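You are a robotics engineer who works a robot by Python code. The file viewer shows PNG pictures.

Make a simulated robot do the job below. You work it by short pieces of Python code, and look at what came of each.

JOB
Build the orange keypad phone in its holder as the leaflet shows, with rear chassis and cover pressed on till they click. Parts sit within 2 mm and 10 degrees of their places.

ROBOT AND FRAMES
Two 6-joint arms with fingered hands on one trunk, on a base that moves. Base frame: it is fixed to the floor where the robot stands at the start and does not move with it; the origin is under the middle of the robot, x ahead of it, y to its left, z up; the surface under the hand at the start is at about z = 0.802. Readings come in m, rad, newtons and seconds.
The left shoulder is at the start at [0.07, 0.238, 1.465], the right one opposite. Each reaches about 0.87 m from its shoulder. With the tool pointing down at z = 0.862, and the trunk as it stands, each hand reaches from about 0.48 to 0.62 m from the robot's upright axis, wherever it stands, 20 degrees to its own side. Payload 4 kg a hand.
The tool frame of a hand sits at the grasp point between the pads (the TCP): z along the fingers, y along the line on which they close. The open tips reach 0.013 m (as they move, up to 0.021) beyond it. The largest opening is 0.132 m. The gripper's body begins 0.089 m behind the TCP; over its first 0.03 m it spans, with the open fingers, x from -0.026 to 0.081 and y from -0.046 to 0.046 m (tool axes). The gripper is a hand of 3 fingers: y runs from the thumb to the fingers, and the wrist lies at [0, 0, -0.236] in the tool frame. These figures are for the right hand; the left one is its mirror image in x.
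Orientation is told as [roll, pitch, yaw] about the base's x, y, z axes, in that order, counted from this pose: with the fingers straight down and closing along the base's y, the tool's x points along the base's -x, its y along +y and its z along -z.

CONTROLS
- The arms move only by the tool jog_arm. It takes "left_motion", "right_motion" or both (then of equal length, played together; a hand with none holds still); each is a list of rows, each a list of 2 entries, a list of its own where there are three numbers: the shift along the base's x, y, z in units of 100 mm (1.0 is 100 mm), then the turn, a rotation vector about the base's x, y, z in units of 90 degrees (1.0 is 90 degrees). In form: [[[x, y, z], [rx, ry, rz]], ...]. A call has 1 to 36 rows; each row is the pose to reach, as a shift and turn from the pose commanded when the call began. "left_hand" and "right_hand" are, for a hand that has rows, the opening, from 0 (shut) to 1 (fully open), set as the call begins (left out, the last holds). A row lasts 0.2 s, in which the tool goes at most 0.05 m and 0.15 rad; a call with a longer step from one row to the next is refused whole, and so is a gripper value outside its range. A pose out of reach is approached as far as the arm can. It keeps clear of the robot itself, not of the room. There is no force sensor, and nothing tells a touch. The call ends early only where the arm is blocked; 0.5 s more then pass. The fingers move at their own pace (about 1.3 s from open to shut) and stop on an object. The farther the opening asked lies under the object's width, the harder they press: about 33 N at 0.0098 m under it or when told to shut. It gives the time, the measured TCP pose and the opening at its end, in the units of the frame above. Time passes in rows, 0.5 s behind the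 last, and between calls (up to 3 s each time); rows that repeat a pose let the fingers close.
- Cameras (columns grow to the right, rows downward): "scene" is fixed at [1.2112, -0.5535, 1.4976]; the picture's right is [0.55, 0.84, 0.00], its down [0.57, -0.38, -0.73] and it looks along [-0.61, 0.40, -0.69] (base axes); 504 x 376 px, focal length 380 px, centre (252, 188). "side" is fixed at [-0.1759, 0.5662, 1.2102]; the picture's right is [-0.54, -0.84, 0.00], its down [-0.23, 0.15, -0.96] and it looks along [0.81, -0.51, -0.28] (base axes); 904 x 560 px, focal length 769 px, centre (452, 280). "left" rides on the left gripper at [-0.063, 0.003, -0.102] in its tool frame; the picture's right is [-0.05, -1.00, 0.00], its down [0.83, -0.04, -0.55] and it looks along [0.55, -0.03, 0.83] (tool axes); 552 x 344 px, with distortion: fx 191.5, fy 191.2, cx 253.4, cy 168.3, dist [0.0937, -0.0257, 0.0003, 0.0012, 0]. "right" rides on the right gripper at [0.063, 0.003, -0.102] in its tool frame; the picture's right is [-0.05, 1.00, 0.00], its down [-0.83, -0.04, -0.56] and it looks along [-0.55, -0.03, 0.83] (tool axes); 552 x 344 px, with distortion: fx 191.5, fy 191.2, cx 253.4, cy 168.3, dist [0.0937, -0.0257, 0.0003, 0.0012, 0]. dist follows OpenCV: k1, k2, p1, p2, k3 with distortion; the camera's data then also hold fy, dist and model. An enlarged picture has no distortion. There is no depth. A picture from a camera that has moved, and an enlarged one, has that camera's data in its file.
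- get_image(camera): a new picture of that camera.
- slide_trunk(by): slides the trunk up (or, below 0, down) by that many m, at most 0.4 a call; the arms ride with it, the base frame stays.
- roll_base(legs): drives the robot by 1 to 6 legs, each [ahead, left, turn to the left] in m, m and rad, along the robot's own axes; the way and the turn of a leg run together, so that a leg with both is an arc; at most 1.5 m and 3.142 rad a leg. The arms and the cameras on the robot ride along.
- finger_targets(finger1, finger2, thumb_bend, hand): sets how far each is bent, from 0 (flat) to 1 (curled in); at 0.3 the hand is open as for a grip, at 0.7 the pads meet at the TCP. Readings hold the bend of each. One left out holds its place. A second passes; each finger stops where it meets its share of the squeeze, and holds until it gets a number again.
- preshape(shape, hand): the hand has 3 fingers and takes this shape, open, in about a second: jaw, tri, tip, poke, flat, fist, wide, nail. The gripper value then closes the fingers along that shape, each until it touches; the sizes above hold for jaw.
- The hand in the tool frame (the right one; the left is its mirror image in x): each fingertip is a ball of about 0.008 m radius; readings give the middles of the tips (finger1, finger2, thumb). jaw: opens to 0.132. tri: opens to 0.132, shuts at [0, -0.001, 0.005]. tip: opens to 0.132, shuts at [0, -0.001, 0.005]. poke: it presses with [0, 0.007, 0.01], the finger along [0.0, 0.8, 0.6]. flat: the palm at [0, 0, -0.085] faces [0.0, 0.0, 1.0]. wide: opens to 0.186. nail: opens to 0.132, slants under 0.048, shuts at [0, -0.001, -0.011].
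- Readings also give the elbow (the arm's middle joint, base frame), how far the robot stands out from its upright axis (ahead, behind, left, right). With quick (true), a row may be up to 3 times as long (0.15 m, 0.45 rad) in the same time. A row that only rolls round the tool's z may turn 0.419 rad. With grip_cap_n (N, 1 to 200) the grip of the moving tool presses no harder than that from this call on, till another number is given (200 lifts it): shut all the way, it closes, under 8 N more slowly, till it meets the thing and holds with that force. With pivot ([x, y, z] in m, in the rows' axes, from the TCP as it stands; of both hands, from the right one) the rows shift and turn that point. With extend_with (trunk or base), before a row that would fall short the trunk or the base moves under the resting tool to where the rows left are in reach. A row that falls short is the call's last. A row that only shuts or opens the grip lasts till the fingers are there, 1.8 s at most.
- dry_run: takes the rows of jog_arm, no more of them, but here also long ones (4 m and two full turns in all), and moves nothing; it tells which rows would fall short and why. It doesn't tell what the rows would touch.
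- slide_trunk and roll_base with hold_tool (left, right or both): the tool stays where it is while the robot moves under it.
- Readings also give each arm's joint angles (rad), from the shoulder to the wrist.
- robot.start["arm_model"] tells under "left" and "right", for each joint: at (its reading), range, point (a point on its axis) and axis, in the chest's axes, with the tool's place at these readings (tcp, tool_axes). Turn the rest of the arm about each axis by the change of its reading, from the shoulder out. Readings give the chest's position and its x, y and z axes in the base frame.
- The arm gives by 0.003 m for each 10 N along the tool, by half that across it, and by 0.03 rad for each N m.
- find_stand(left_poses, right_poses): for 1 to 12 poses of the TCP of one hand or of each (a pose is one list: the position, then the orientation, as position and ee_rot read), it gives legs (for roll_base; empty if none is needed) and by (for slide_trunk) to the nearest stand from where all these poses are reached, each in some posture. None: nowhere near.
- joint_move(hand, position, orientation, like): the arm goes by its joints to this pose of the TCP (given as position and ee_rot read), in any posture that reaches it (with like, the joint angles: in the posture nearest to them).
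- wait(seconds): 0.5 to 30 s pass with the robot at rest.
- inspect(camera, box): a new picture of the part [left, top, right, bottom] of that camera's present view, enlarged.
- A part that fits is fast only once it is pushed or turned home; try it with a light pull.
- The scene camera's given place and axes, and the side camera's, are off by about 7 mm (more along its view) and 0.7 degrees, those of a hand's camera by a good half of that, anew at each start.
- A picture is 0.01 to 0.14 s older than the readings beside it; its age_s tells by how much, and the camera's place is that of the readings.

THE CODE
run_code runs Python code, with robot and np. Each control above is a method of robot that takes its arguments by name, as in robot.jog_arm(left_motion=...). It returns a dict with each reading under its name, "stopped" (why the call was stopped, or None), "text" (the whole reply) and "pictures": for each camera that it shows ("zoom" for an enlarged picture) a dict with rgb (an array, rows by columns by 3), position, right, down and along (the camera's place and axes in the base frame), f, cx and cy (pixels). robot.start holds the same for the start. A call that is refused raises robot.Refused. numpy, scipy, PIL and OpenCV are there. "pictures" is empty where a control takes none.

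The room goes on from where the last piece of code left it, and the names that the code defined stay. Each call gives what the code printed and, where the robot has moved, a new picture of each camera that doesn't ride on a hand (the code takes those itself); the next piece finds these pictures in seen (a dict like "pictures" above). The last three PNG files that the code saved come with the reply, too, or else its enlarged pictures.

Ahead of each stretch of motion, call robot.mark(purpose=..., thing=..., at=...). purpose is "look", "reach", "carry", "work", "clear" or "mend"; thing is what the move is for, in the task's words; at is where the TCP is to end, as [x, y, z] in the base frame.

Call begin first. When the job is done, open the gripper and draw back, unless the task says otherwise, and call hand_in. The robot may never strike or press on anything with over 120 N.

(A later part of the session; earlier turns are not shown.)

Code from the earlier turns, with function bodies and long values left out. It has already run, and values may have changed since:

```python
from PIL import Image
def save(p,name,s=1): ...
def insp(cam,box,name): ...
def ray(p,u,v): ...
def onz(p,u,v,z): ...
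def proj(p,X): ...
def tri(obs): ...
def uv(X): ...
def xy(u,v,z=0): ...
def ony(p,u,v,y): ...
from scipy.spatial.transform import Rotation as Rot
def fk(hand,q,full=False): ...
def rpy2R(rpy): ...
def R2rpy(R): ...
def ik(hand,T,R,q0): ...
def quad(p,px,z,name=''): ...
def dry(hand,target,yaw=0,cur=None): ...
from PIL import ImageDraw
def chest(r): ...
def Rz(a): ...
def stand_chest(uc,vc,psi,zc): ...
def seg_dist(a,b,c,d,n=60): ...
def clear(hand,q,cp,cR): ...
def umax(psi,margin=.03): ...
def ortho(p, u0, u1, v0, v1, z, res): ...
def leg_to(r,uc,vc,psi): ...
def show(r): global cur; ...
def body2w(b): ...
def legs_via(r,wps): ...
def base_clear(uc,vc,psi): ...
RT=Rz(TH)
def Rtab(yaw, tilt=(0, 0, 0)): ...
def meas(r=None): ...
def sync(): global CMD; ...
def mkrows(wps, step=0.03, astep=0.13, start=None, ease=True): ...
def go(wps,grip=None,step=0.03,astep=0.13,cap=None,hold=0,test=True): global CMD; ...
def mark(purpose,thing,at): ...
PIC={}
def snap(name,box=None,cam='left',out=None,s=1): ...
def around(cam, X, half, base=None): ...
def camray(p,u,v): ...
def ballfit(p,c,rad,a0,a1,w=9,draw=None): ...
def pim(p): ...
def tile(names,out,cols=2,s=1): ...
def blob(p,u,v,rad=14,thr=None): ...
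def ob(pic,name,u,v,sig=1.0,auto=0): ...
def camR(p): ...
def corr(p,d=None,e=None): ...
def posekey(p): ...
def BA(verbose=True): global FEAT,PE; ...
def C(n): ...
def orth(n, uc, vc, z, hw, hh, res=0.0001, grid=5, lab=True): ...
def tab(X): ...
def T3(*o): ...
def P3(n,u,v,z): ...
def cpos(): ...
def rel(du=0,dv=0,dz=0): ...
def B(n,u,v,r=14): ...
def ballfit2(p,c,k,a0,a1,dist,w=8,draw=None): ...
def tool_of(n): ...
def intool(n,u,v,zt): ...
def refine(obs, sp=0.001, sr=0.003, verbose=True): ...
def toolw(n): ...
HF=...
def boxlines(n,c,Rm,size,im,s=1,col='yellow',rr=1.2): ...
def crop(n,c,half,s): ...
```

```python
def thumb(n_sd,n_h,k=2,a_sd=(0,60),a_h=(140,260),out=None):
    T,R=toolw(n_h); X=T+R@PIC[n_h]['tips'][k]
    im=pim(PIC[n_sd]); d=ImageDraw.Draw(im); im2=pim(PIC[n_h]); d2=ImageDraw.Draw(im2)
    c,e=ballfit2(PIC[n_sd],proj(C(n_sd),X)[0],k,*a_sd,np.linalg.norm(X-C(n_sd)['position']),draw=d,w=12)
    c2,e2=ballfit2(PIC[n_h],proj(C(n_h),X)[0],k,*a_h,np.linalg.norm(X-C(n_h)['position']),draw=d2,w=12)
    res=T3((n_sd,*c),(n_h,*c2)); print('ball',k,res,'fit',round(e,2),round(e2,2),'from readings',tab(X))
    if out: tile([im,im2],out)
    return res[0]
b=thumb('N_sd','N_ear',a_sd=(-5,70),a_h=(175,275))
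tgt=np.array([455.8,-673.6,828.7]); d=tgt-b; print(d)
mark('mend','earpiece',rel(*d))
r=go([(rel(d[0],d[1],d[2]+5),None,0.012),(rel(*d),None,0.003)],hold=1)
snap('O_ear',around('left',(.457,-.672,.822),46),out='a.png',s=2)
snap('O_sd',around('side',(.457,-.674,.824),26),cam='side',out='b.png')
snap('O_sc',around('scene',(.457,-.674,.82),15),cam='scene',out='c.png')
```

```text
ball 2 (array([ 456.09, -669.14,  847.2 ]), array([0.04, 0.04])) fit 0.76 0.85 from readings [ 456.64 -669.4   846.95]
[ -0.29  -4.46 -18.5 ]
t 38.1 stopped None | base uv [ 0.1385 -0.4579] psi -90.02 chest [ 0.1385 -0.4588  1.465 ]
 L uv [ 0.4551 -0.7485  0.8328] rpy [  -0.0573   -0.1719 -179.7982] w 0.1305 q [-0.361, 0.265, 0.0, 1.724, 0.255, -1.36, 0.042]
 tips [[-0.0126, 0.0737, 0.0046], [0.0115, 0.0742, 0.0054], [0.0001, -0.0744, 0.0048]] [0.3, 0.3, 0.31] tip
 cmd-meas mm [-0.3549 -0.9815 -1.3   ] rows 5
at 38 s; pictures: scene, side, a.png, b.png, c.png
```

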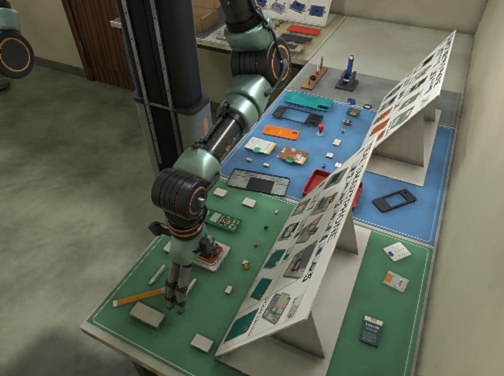

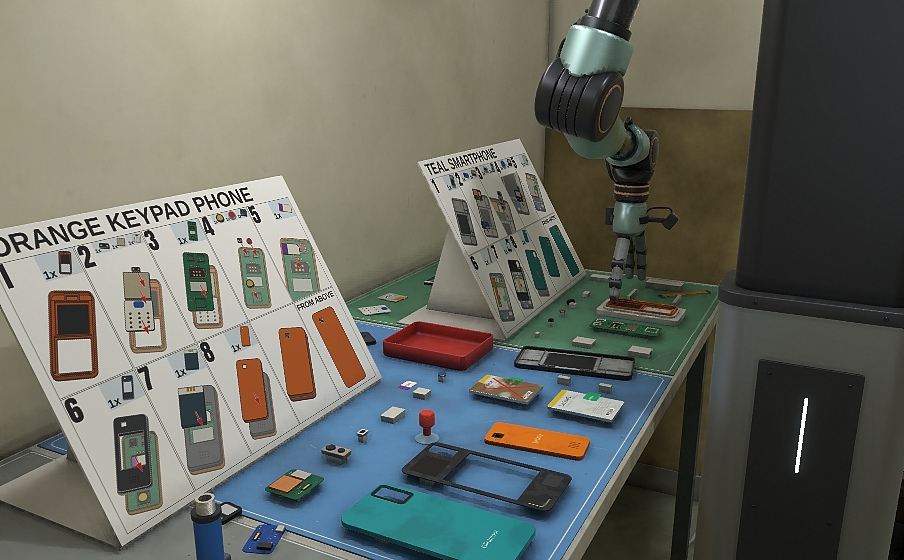

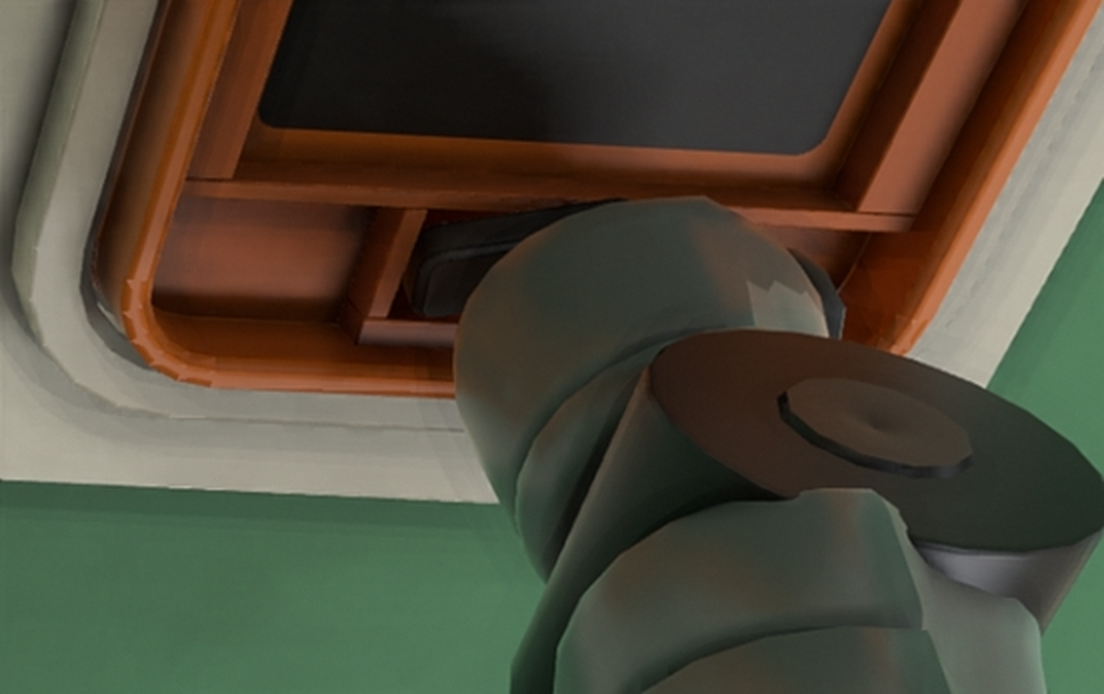

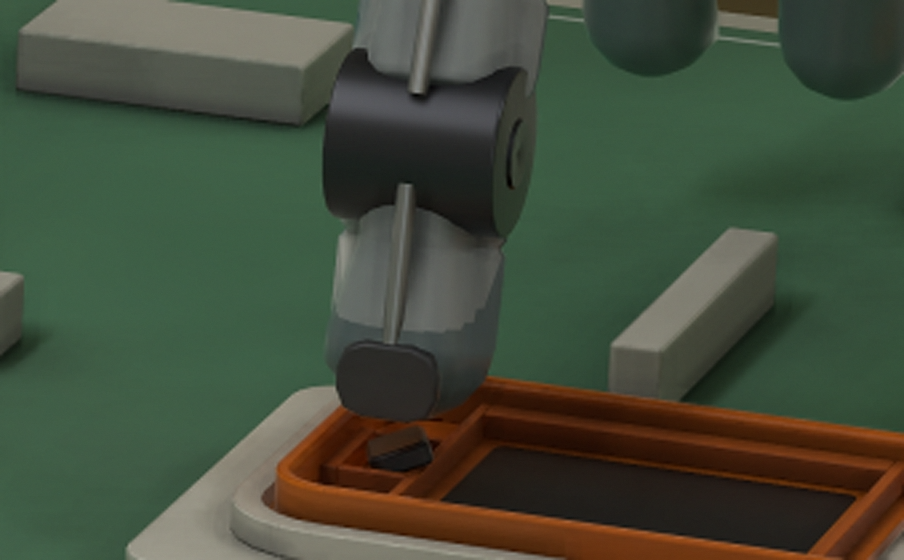

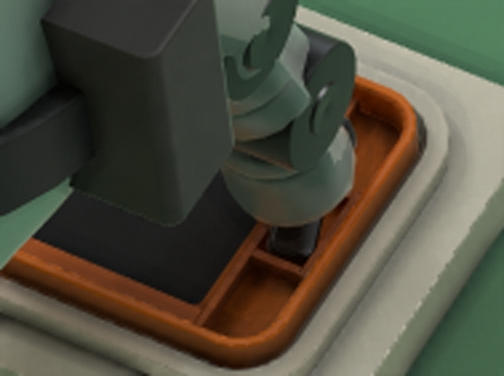

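```python
refine([('O_ear',HF['r0'],117.5,89.5),('O_ear',HF['r2'],428,106),('O_ear',HF['q0'],213,104.5)])
b=thumb('O_sd','O_ear',a_sd=(-5,70),a_h=(175,275))
d=np.array([455.5,-673.4,826.5])-b; print(d)
if abs(d[0])<1.5 and abs(d[1])<1.5 and -3.5<d[2]<0:
    r=go([(rel(*d),None,0.0015),(rel(d[0]-3.5,d[1],d[2]+0.2),None,0.001)],hold=1)
    snap('P_ear',around('left',(.455,-.672,.822),46),out='a.png',s=2)
    snap('P_sd',around('side',(.457,-.674,.824),26),cam='side',out='b.png')
    snap('P_sc',around('scene',(.457,-.674,.82),15),cam='scene',out='c.png')
```

```text
pose fix [ 0.53 -0.19  0.81] [ 0.01 -0.01  0.06] res [-0.6 -0.3  0.1 -0.7  0.4  1.1]
ball 2 (array([ 455.77, -673.93,  829.49]), array([0.08, 0.08])) fit 0.83 0.66 from readings [ 456.14 -674.21  829.38]
[-0.27  0.53 -2.99]
t 39.8 stopped None | base uv [ 0.1385 -0.4579] psi -90.02 chest [ 0.1382 -0.4588  1.465 ]
 L uv [ 0.4512 -0.7485  0.8306] rpy [  -0.4011   -0.0573 -179.8555] w 0.1317 q [-0.358, 0.248, 0.0, 1.719, 0.239, -1.361, 0.037]
 tips [[-0.0126, 0.0737, 0.0046], [0.0115, 0.0742, 0.0054], [0.0002, -0.0763, 0.0038]] [0.3, 0.3, 0.26] tip
 cmd-meas mm [-0.2663 -0.4099 -1.89  ] rows 8
at 40 s; pictures: scene, side, a.png, b.png, c.png
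```

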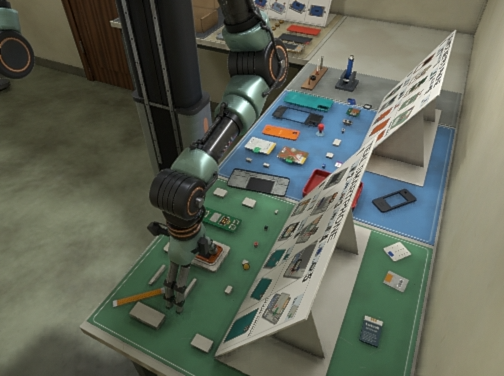

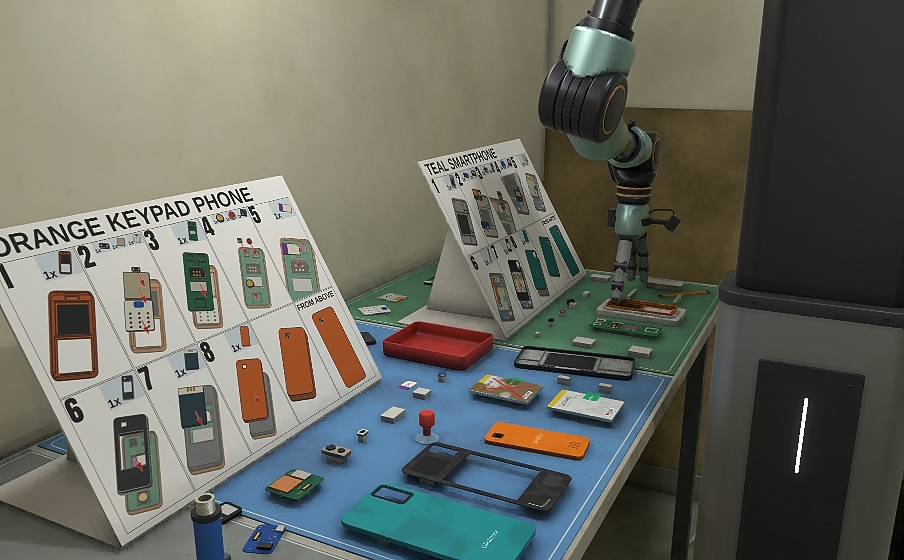

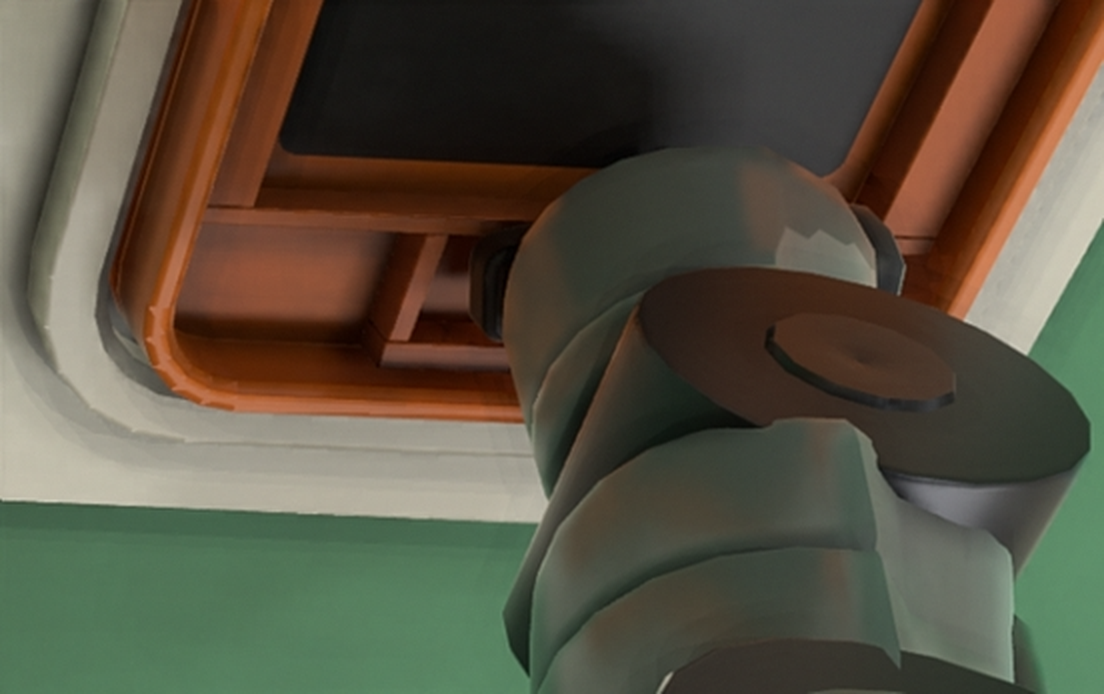

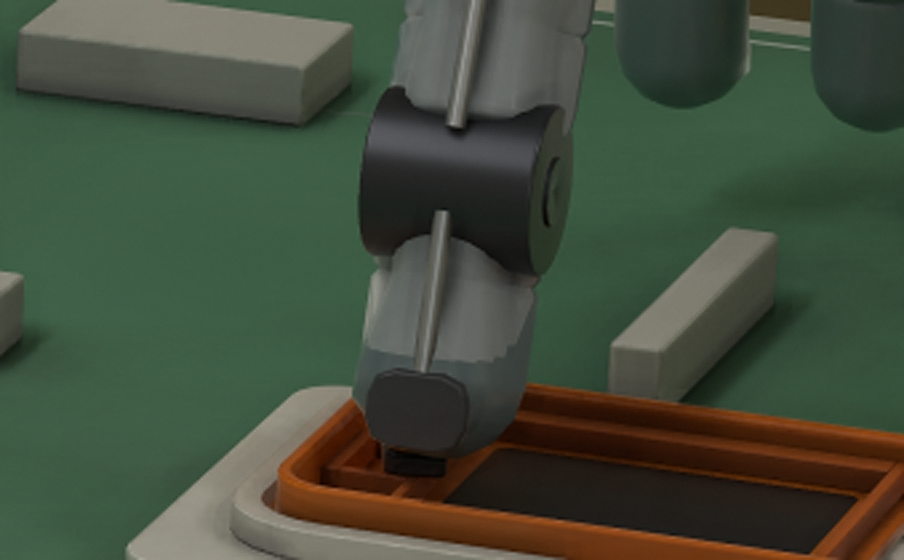

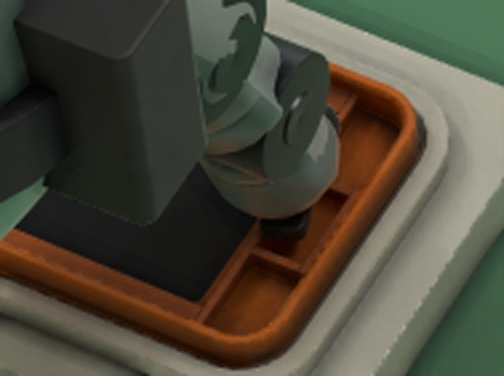

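```python
refine([('P_ear',HF['r0'],127.5,103.5),('P_ear',HF['q0'],223.5,118.5)])
b=thumb('P_sd','P_ear',a_sd=(-5,70),a_h=(175,275))
def showbox(names,c,Rm,size,out,half=11,rr=1.3):
    ims=[]
    for n in names:
        q=proj(C(n),RT@(np.array(c)/1000))[0]; p=C(n); h=half/1000*p['f']/np.linalg.norm(RT@(np.array(c)/1000)-p['position']); s=max(1,int(round(220/h)))
        im=boxlines(n,c,Rm,size,crop(n,0,0,s),s,rr=rr); ims.append(im.crop((int(q[0]*s-220),int(q[1]*s-200),int(q[0]*s+220),int(q[1]*s+200))))
    tile(ims,out,len(ims))
EAR=(6.3,12,2.6)
showbox(['P_ear','P_sd','P_sc'],(453.6,-672.8,817.6),Rz(np.radians(14)),EAR,'a.png')
showbox(['N_ear','N_sd','N_sc'],(456.0,-674.1,816.1),Rot.from_euler('yxz',[20,4,16],degrees=True).as_matrix(),EAR,'b.png')
```

```text
pose fix [ 1.21 -1.12  0.19] [ 0.01 -0.01 -0.05] res [-0.3 -0.2  0.1  0.3]
ball 2 (array([ 451.98, -672.07,  826.32]), array([0.1, 0.1])) fit 0.79 0.91 from readings [ 452.62 -671.77  828.03]
a.png tile size 440 400
b.png tile size 440 400
at 40 s; pictures: a.png, b.png
```

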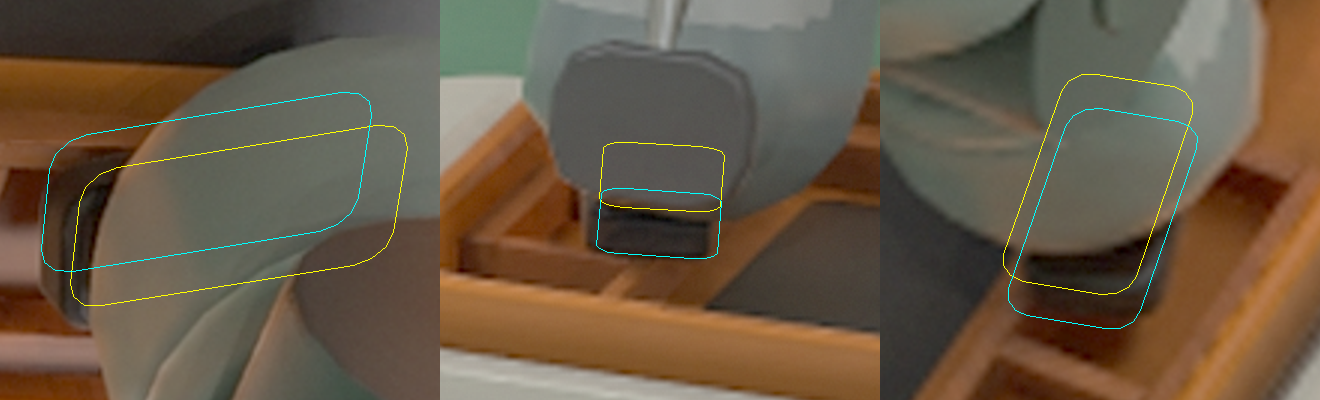

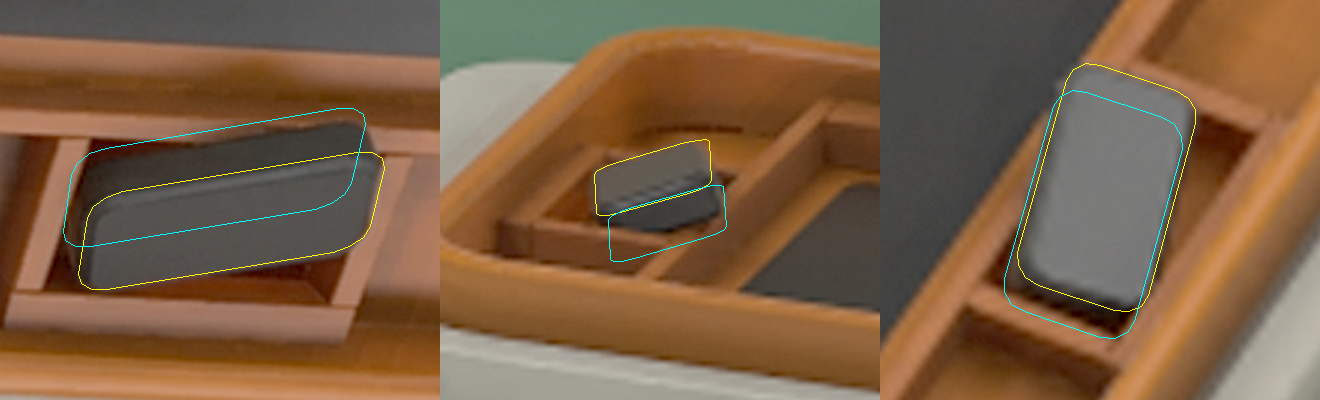

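```python
def about(pt,shift,R1,n):
    # waypoints that turn the hand about a point (table frame, mm) while shifting it
    p0=cpos(); Rc=CMD[1]; rv=Rot.from_matrix(R1@Rc.T).as_rotvec(); pt=np.array(pt)/1000; out=[]
    for i in range(1,n+1):
        Ri=Rot.from_rotvec(rv*i/n).as_matrix(); out.append((pt+np.array(shift)/1000*i/n+RT.T@Ri@RT@(p0-pt),Ri@Rc,1))
    return out
piv=cpos()*1000+np.array([0,76.3,-4])
r=go(about(piv,(-1.2,0,0.2),Rtab(-197),5)); 
piv=piv+(-1.2,0,0.2)
snap('Q_ear',around('left',(.453,-.672,.822),46),out='a.png',s=2)
snap('Q_sd',around('side',(.457,-.674,.824),26),cam='side',out='b.png')
snap('Q_sc',around('scene',(.457,-.674,.82),15),cam='scene',out='c.png')
```

```text
t 41.2 stopped None | base uv [ 0.1385 -0.4579] psi -90.02 chest [ 0.1378 -0.4586  1.465 ]
 L uv [ 0.4272 -0.7455  0.8302] rpy [  -0.0573    0.2292 -196.8724] w 0.1317 q [-0.368, 0.171, 0.0, 1.74, 0.159, -1.37, -0.265]
 tips [[-0.0126, 0.0737, 0.0046], [0.0115, 0.0742, 0.0054], [0.0004, -0.0749, 0.0042]] [0.3, 0.3, 0.3] tip
 cmd-meas mm [ 0.221  -0.1135 -1.29  ] rows 5
at 41 s; pictures: scene, side, a.png, b.png, c.png
```

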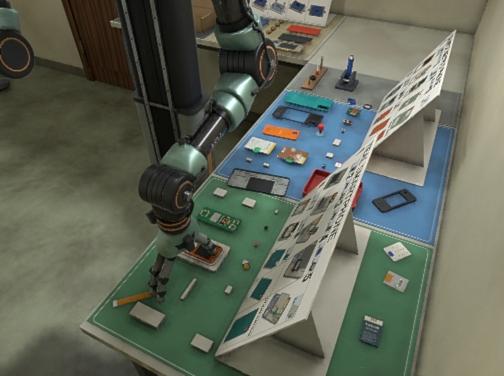

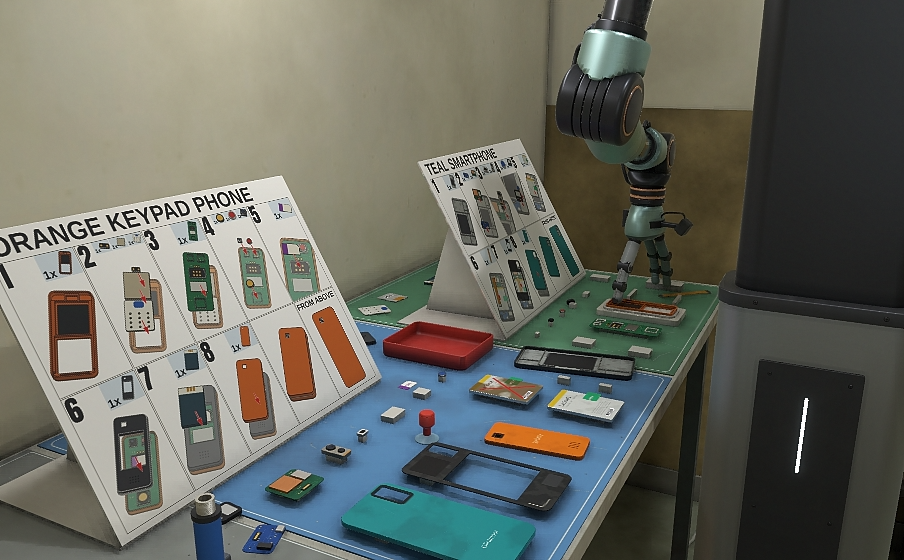

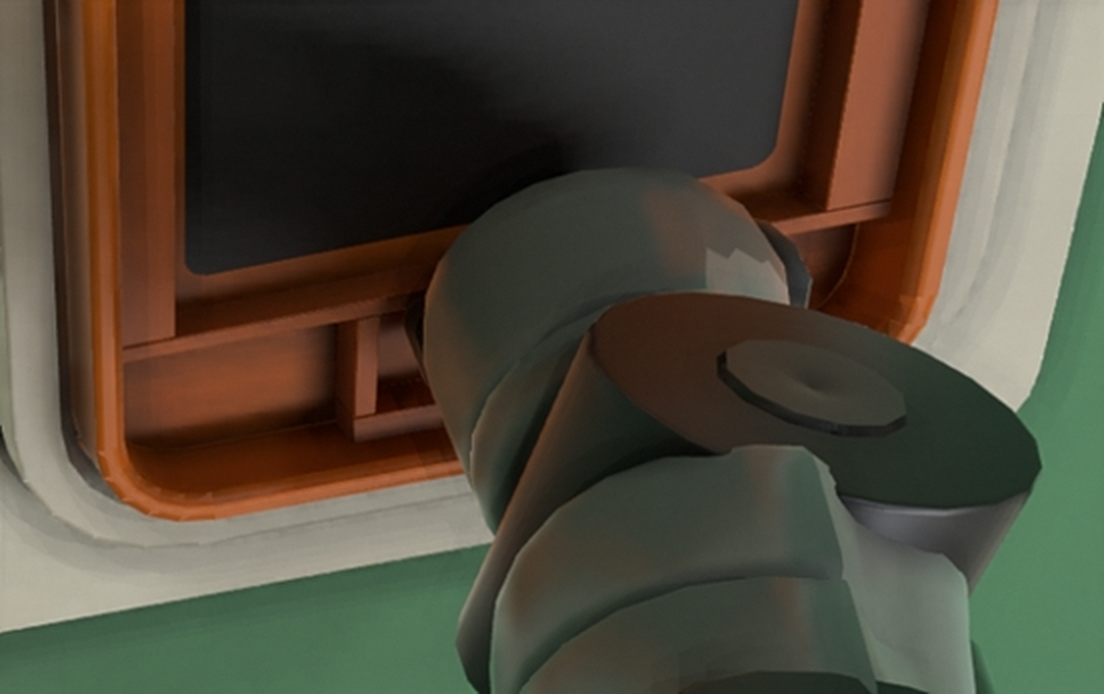

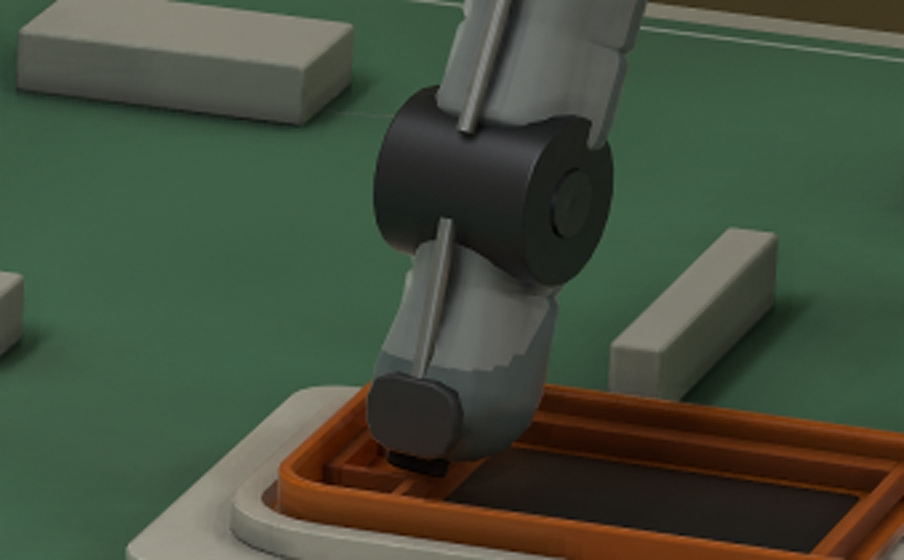

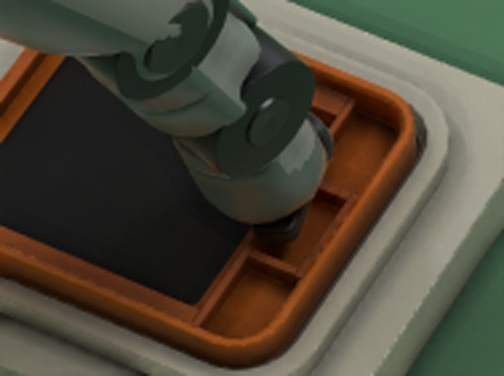

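```python
refine([('Q_ear',HF['r0'],87.5,167.5),('Q_ear',HF['q0'],189,158.5),('Q_ear',HF['r2'],414,104.5)])
b=thumb('Q_sd','Q_ear',a_sd=(-5,70),a_h=(175,275))
EAR=(6.0,12,2.5)
showbox(['P_ear','P_sd','P_sc'],(454.3,-672.6,817.3),Rot.from_euler('yz',[3,17],degrees=True).as_matrix(),EAR,'a.png')
showbox(['Q_ear','Q_sd','Q_sc'],(453.2,-672.8,817.7),Rot.from_euler('yz',[-7,10],degrees=True).as_matrix(),EAR,'b.png')
```

```text
pose fix [0.64 0.85 0.27] [-0.05 -0.01  0.05] res [-0.   0.7  0.6 -0.2 -0.4 -0.4]
ball 2 (array([ 450.17, -672.81,  826.16]), array([0.12, 0.12])) fit 0.95 0.79 from readings [ 451.39 -672.85  826.69]
a.png tile size 440 400
b.png tile size 440 400
at 41 s; pictures: a.png, b.png
```

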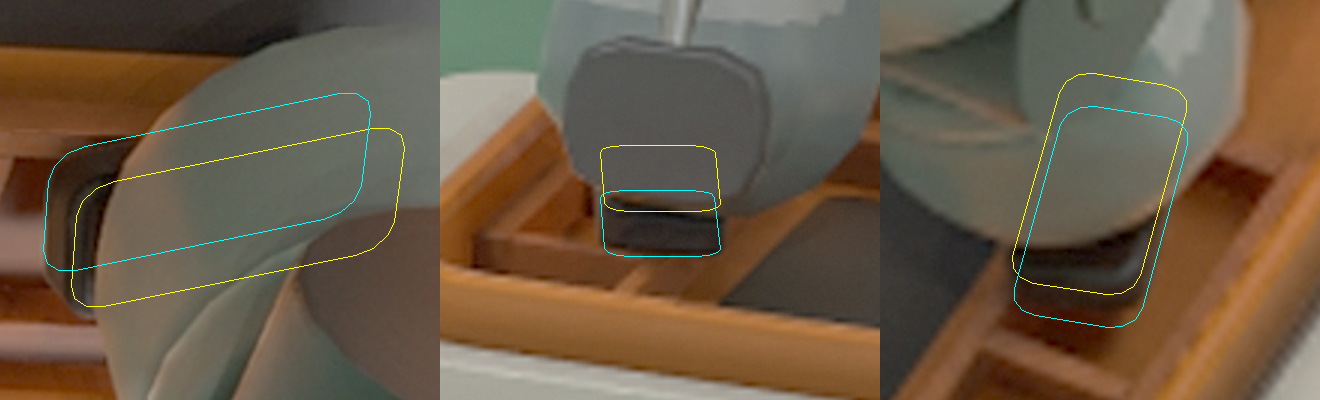

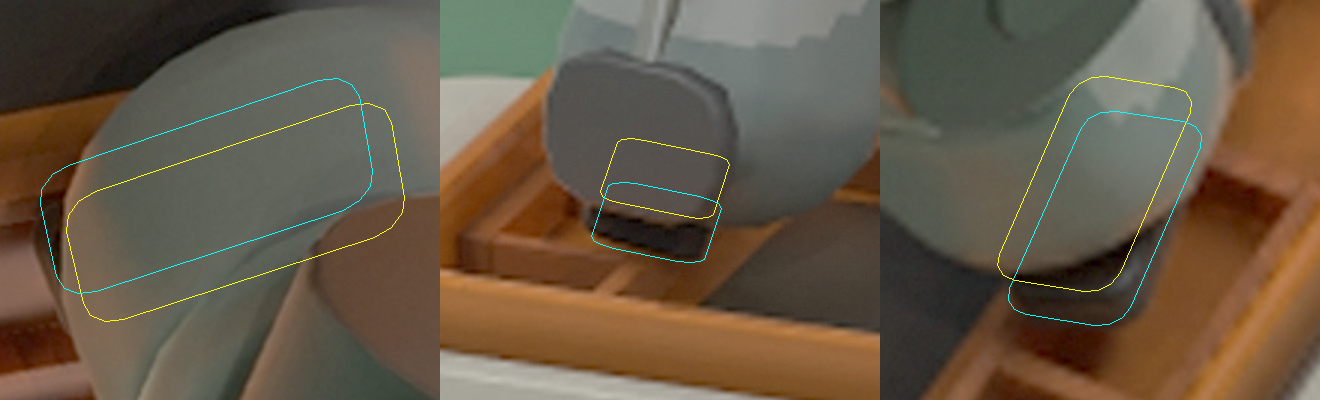

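```python
r=go([(rel(-3.8,0,-1.1),None)],hold=1)
snap('R_ear',around('left',(.451,-.672,.82),46),out='a.png',s=2)
snap('R_sd',around('side',(.457,-.674,.824),26),cam='side',out='b.png')
snap('R_sc',around('scene',(.457,-.674,.82),15),cam='scene',out='c.png')
```

```text
t 42.1 stopped None | base uv [ 0.1385 -0.4579] psi -90.02 chest [ 0.1382 -0.4588  1.465 ]
 L uv [ 0.4235 -0.7447  0.8285] rpy [  -0.1146    0.1146 -196.7005] w 0.1317 q [-0.37, 0.157, 0.0, 1.74, 0.147, -1.368, -0.265]
 tips [[-0.0126, 0.0737, 0.0046], [0.0115, 0.0742, 0.0054], [0.0004, -0.0749, 0.0042]] [0.3, 0.3, 0.29] tip
 cmd-meas mm [ 0.1305 -0.9132 -0.69  ] rows 2
at 42 s; pictures: scene, side, a.png, b.png, c.png
```

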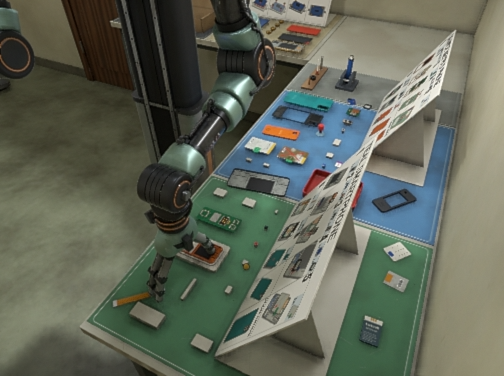

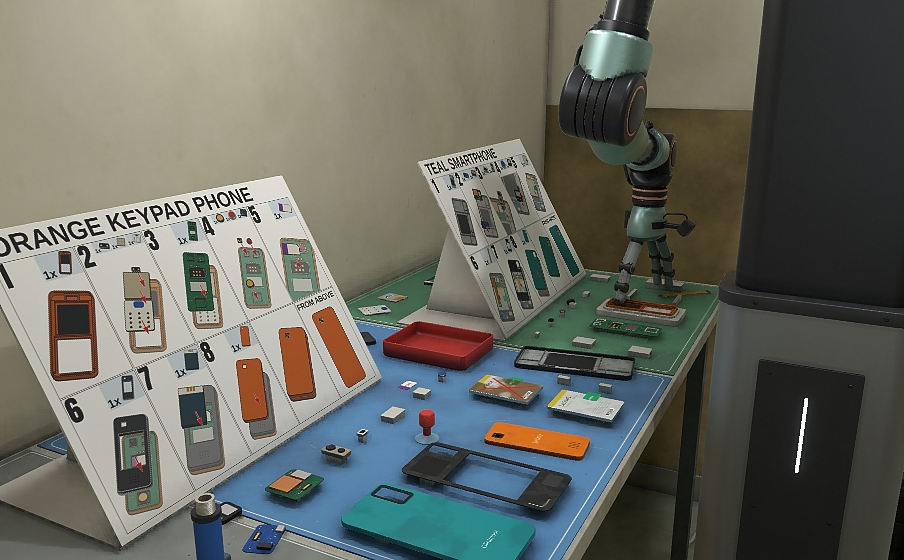

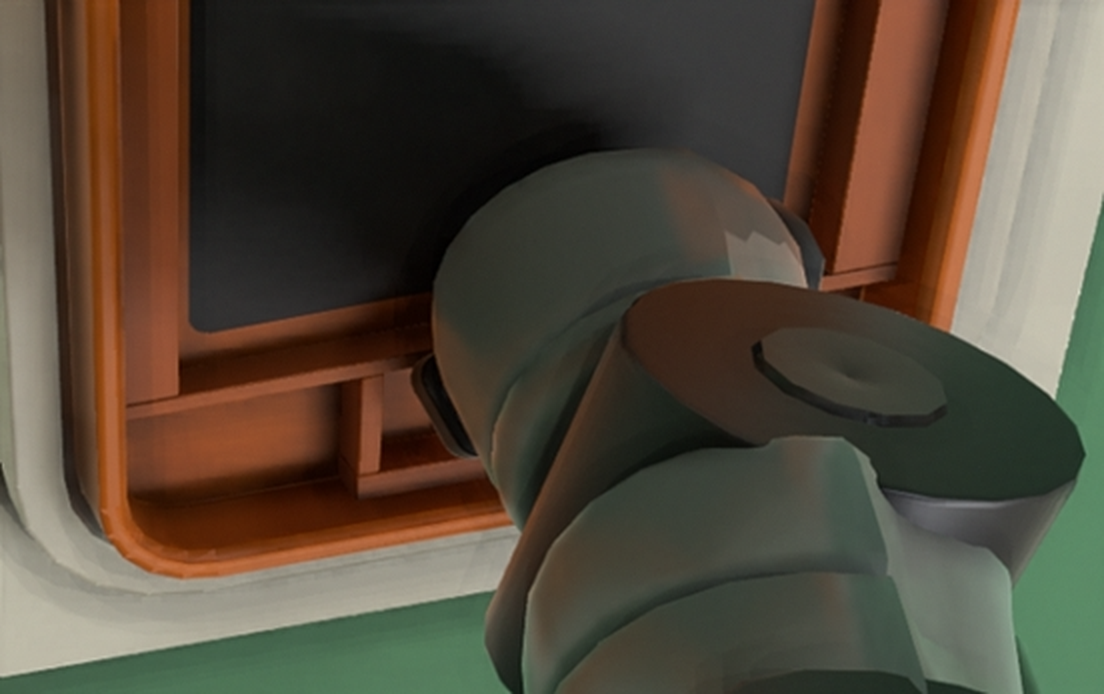

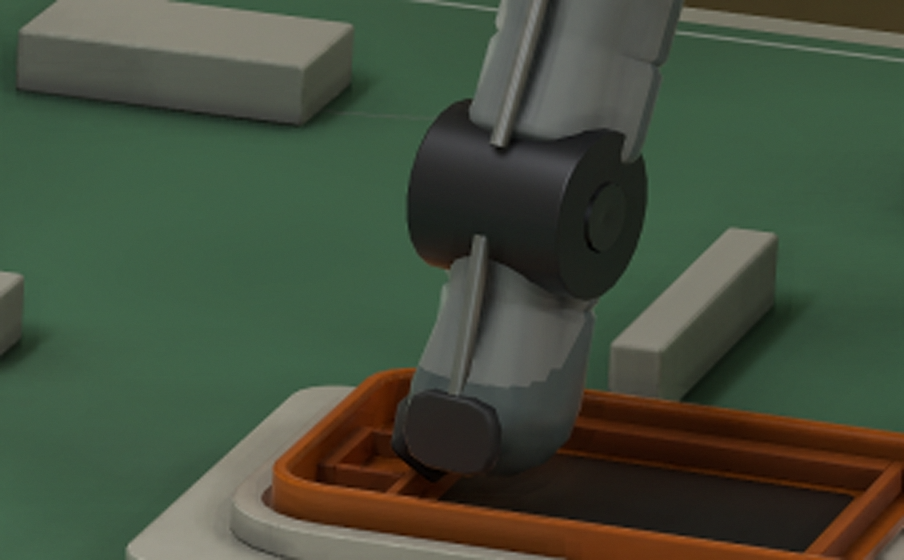

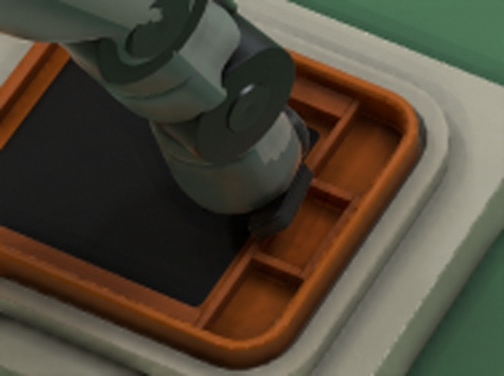

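```python
refine([('R_ear',np.add(HF['r0'],(.3,0,0)),89.5,198),('R_ear',np.add(HF['q0'],(.3,0,0)),191,188),('R_ear',np.add(HF['r2'],(.3,0,0)),412,138)])
b=thumb('R_sd','R_ear',a_sd=(-5,70),a_h=(175,275))
def ear_on_rib(s,th,skew,v,ful=(452.3,816.3)):
    # s: centre past the fulcrum toward the foot (mm); th: tilt, -u side down
    Rm=Rot.from_euler('y',-th,degrees=True).as_matrix(); c=np.array([ful[0],v,ful[1]])+Rm@np.array([-s,0,1.25]); return c,Rm@Rz(np.radians(skew))
for o,a in (('a.png',(-1.2,35,10,-672.8)),('b.png',(0.0,35,10,-672.8))):
    c,Rm=ear_on_rib(*a); print(c); showbox(['R_ear','R_sd','R_sc'],c,Rm,EAR,o)
```

```text
pose fix [-1.12  1.12  1.77] [ 0.04 -0.02  0.18] res [-0.3  0.3 -0.4  0.9  0.7 -1.1]
ball 2 (array([ 445.76, -672.11,  825.34]), array([0.02, 0.02])) fit 1.3 0.38 from readings [ 445.9  -672.68  826.71]
[ 452.566  -672.8     818.0122]
a.png tile size 440 400
[ 451.583  -672.8     817.3239]
b.png tile size 440 400
at 42 s; pictures: a.png, b.png
```

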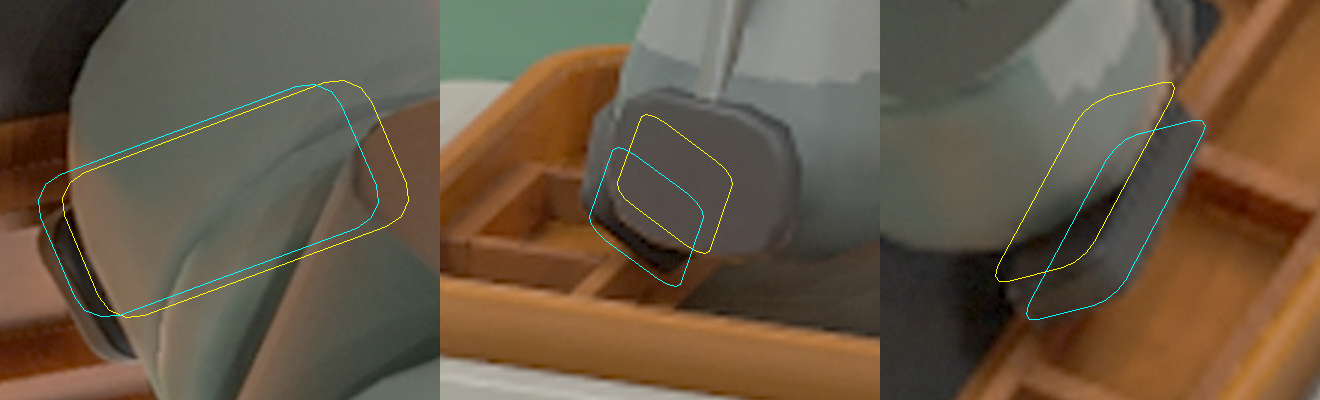

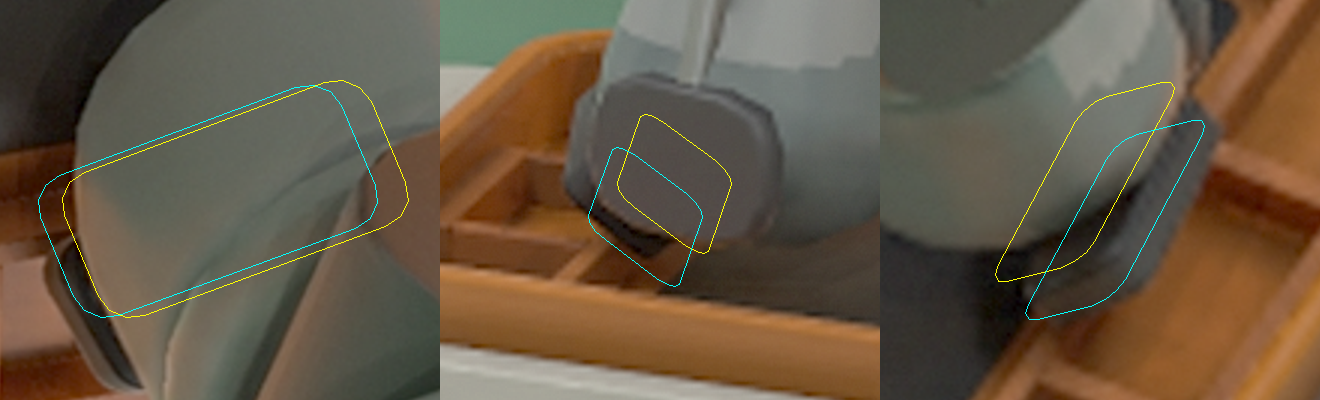

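```python
r=go([(rel(-1.5,0.5,-2.4),None,0.0015)],hold=1)
snap('S_ear',around('left',(.451,-.672,.82),46),out='a.png',s=2)
snap('S_sd',around('side',(.457,-.674,.824),26),cam='side',out='b.png')
snap('S_sc',around('scene',(.457,-.674,.82),15),cam='scene',out='c.png')
```

```text
t 43.0 stopped None | base uv [ 0.1385 -0.4579] psi -90.02 chest [ 0.138  -0.4588  1.465 ]
 L uv [ 0.4215 -0.7442  0.8271] rpy [  -0.1146    0.1146 -196.7005] w 0.1315 q [-0.367, 0.15, 0.0, 1.731, 0.14, -1.361, -0.267]
 tips [[-0.0126, 0.0737, 0.0046], [0.0115, 0.0742, 0.0054], [0.0004, -0.0749, 0.0042]] [0.3, 0.3, 0.3] tip
 cmd-meas mm [ 0.6574 -0.9148 -1.69  ] rows 3
at 43 s; pictures: scene, side, a.png, b.png, c.png
```

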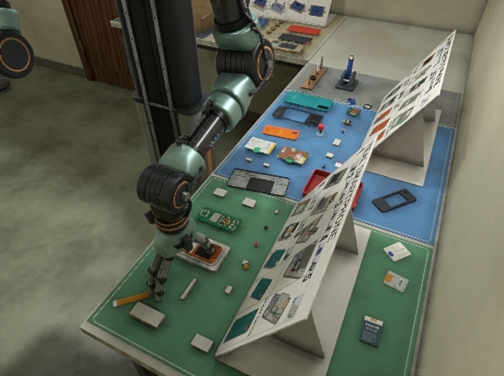

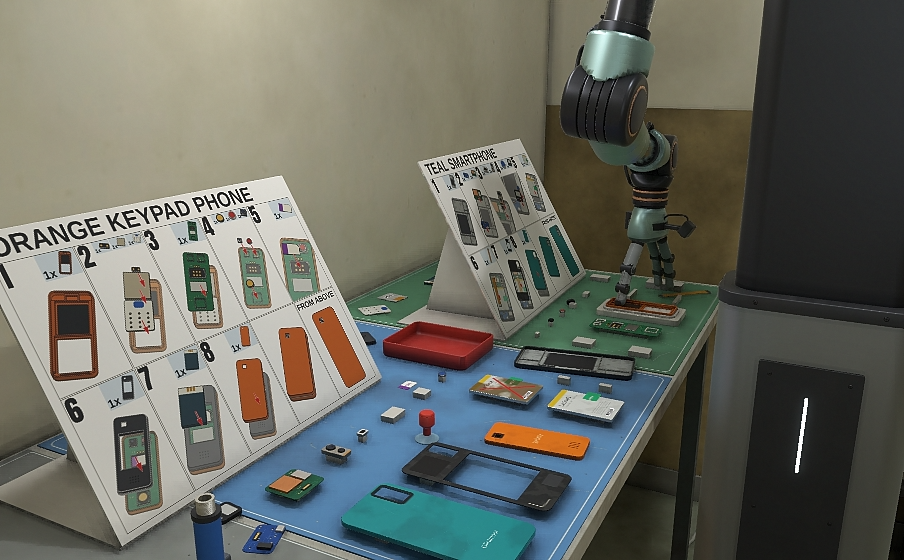

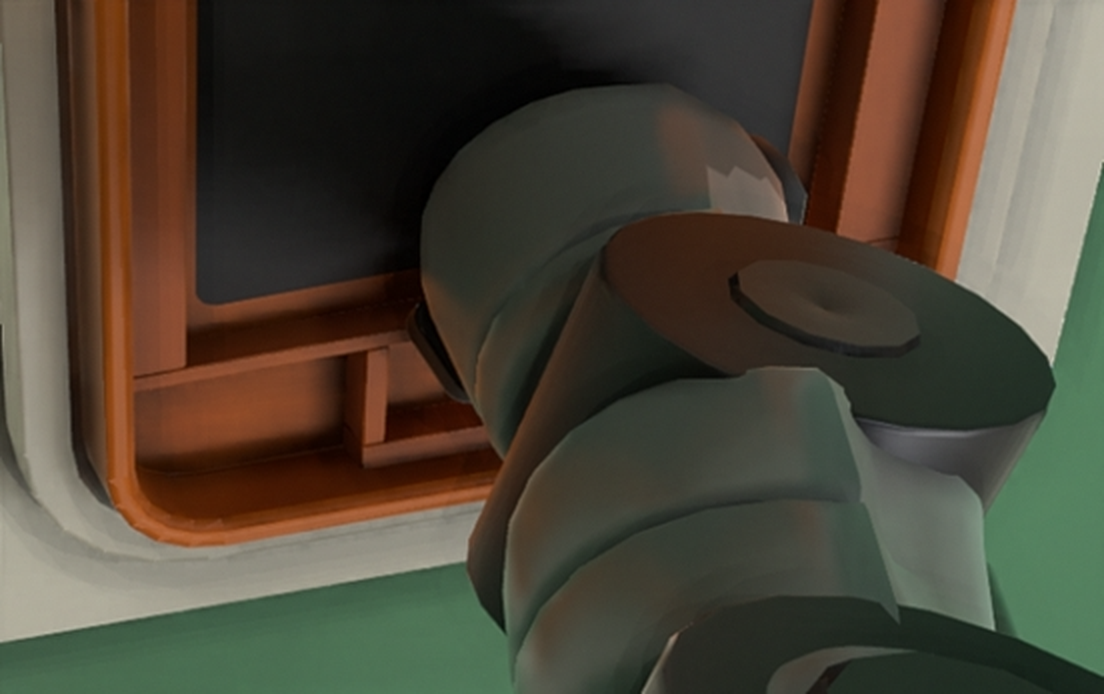

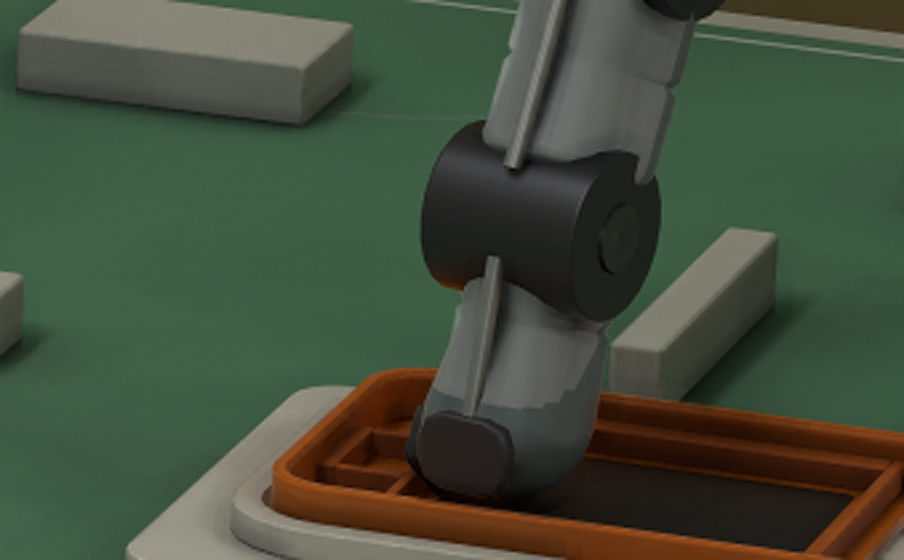

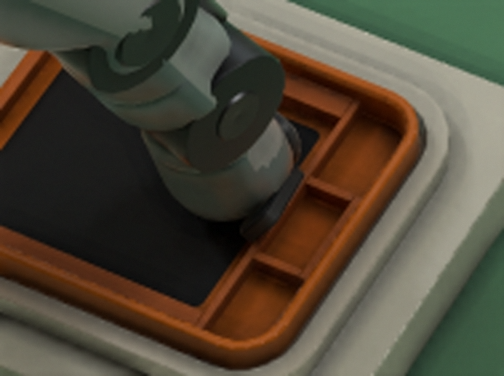

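```python
refine([('S_ear',np.add(HF['r0'],(.35,0,0)),93,183),('S_ear',np.add(HF['q0'],(.35,0,0)),194,174)])
b=thumb('S_sd','S_ear',a_sd=(-5,70),a_h=(175,275))
for o,a in (('a.png',(-0.5,52,12,-672.8)),('b.png',(-1.2,52,15,-672.8))):
    c,Rm=ear_on_rib(*a); print(c); showbox(['S_ear','S_sd','S_sc'],c,Rm,EAR,o)
```

```text
pose fix [0.63 0.71 1.17] [ 0.04 -0.02  0.01] res [-0.4  0.3  0.5 -0.2]
ball 2 (array([ 444.29, -672.62,  823.34]), array([0.02, 0.02])) fit 1.08 0.37 from readings [ 445.84 -672.19  823.16]
[ 451.6228 -672.8     817.4636]
a.png tile size 440 400
[ 452.0538 -672.8     818.0152]
b.png tile size 440 400
at 43 s; pictures: a.png, b.png
```

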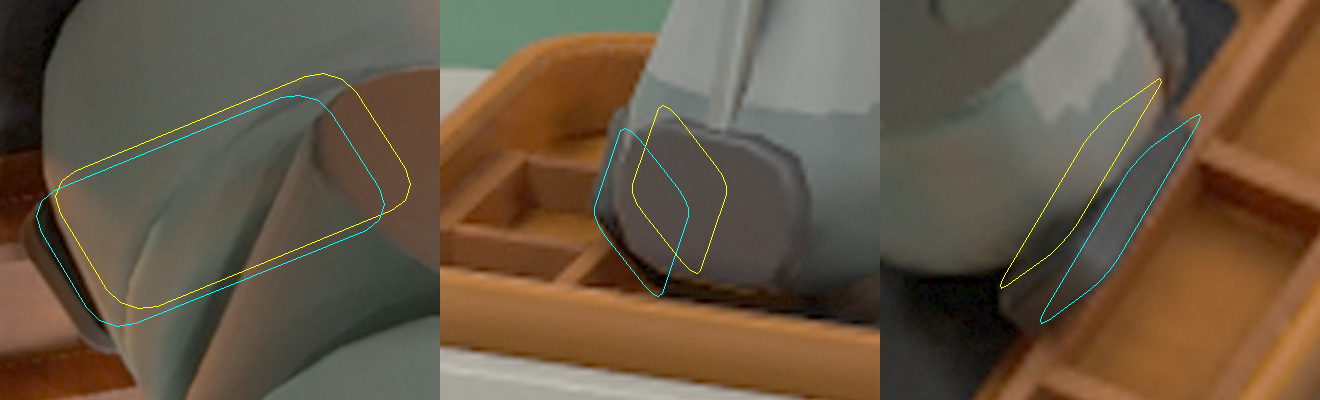

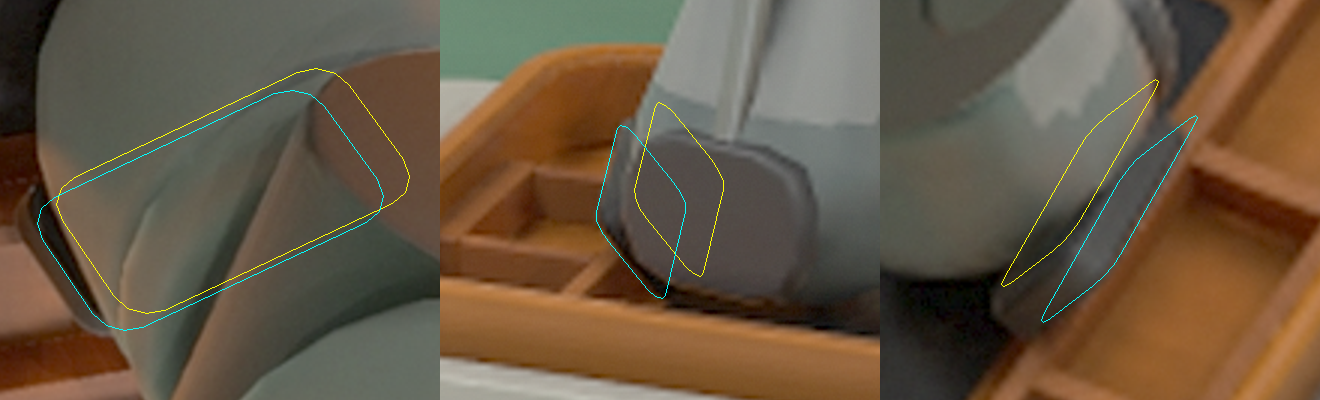

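```python
r=go([(rel(-7,0,0.5),None,0.008),(rel(-10,0,25),None,0.013),((.43,-.70,.865),Rtab(-240),0.03),((.435,-.674,.86),Rtab(-270),0.03)],astep=0.14,hold=0)
snap('T_ear',around('left',(.451,-.673,.817),46),out='a.png',s=2)
snap('T_sd',around('side',(.457,-.674,.824),26),cam='side',out='b.png')
snap('T_sc',around('scene',(.457,-.674,.82),15),cam='scene',out='c.png')
```

```text
t 46.0 stopped None | base uv [ 0.1385 -0.4579] psi -90.02 chest [ 0.1385 -0.4582  1.465 ]
 L uv [ 0.4359 -0.6724  0.8604] rpy [-0.0573 -0.2865 90.1795] w 0.1319 q [-0.616, 0.269, 0.0, 1.981, 0.222, -1.356, -1.463]
 tips [[-0.0126, 0.0737, 0.0046], [0.0115, 0.0742, 0.0054], [-0.0006, -0.0763, 0.0047]] [0.3, 0.3, 0.28] tip
 cmd-meas mm [-0.9055 -1.564  -0.4   ] rows 13
at 46 s; pictures: scene, side, a.png, b.png, c.png
```

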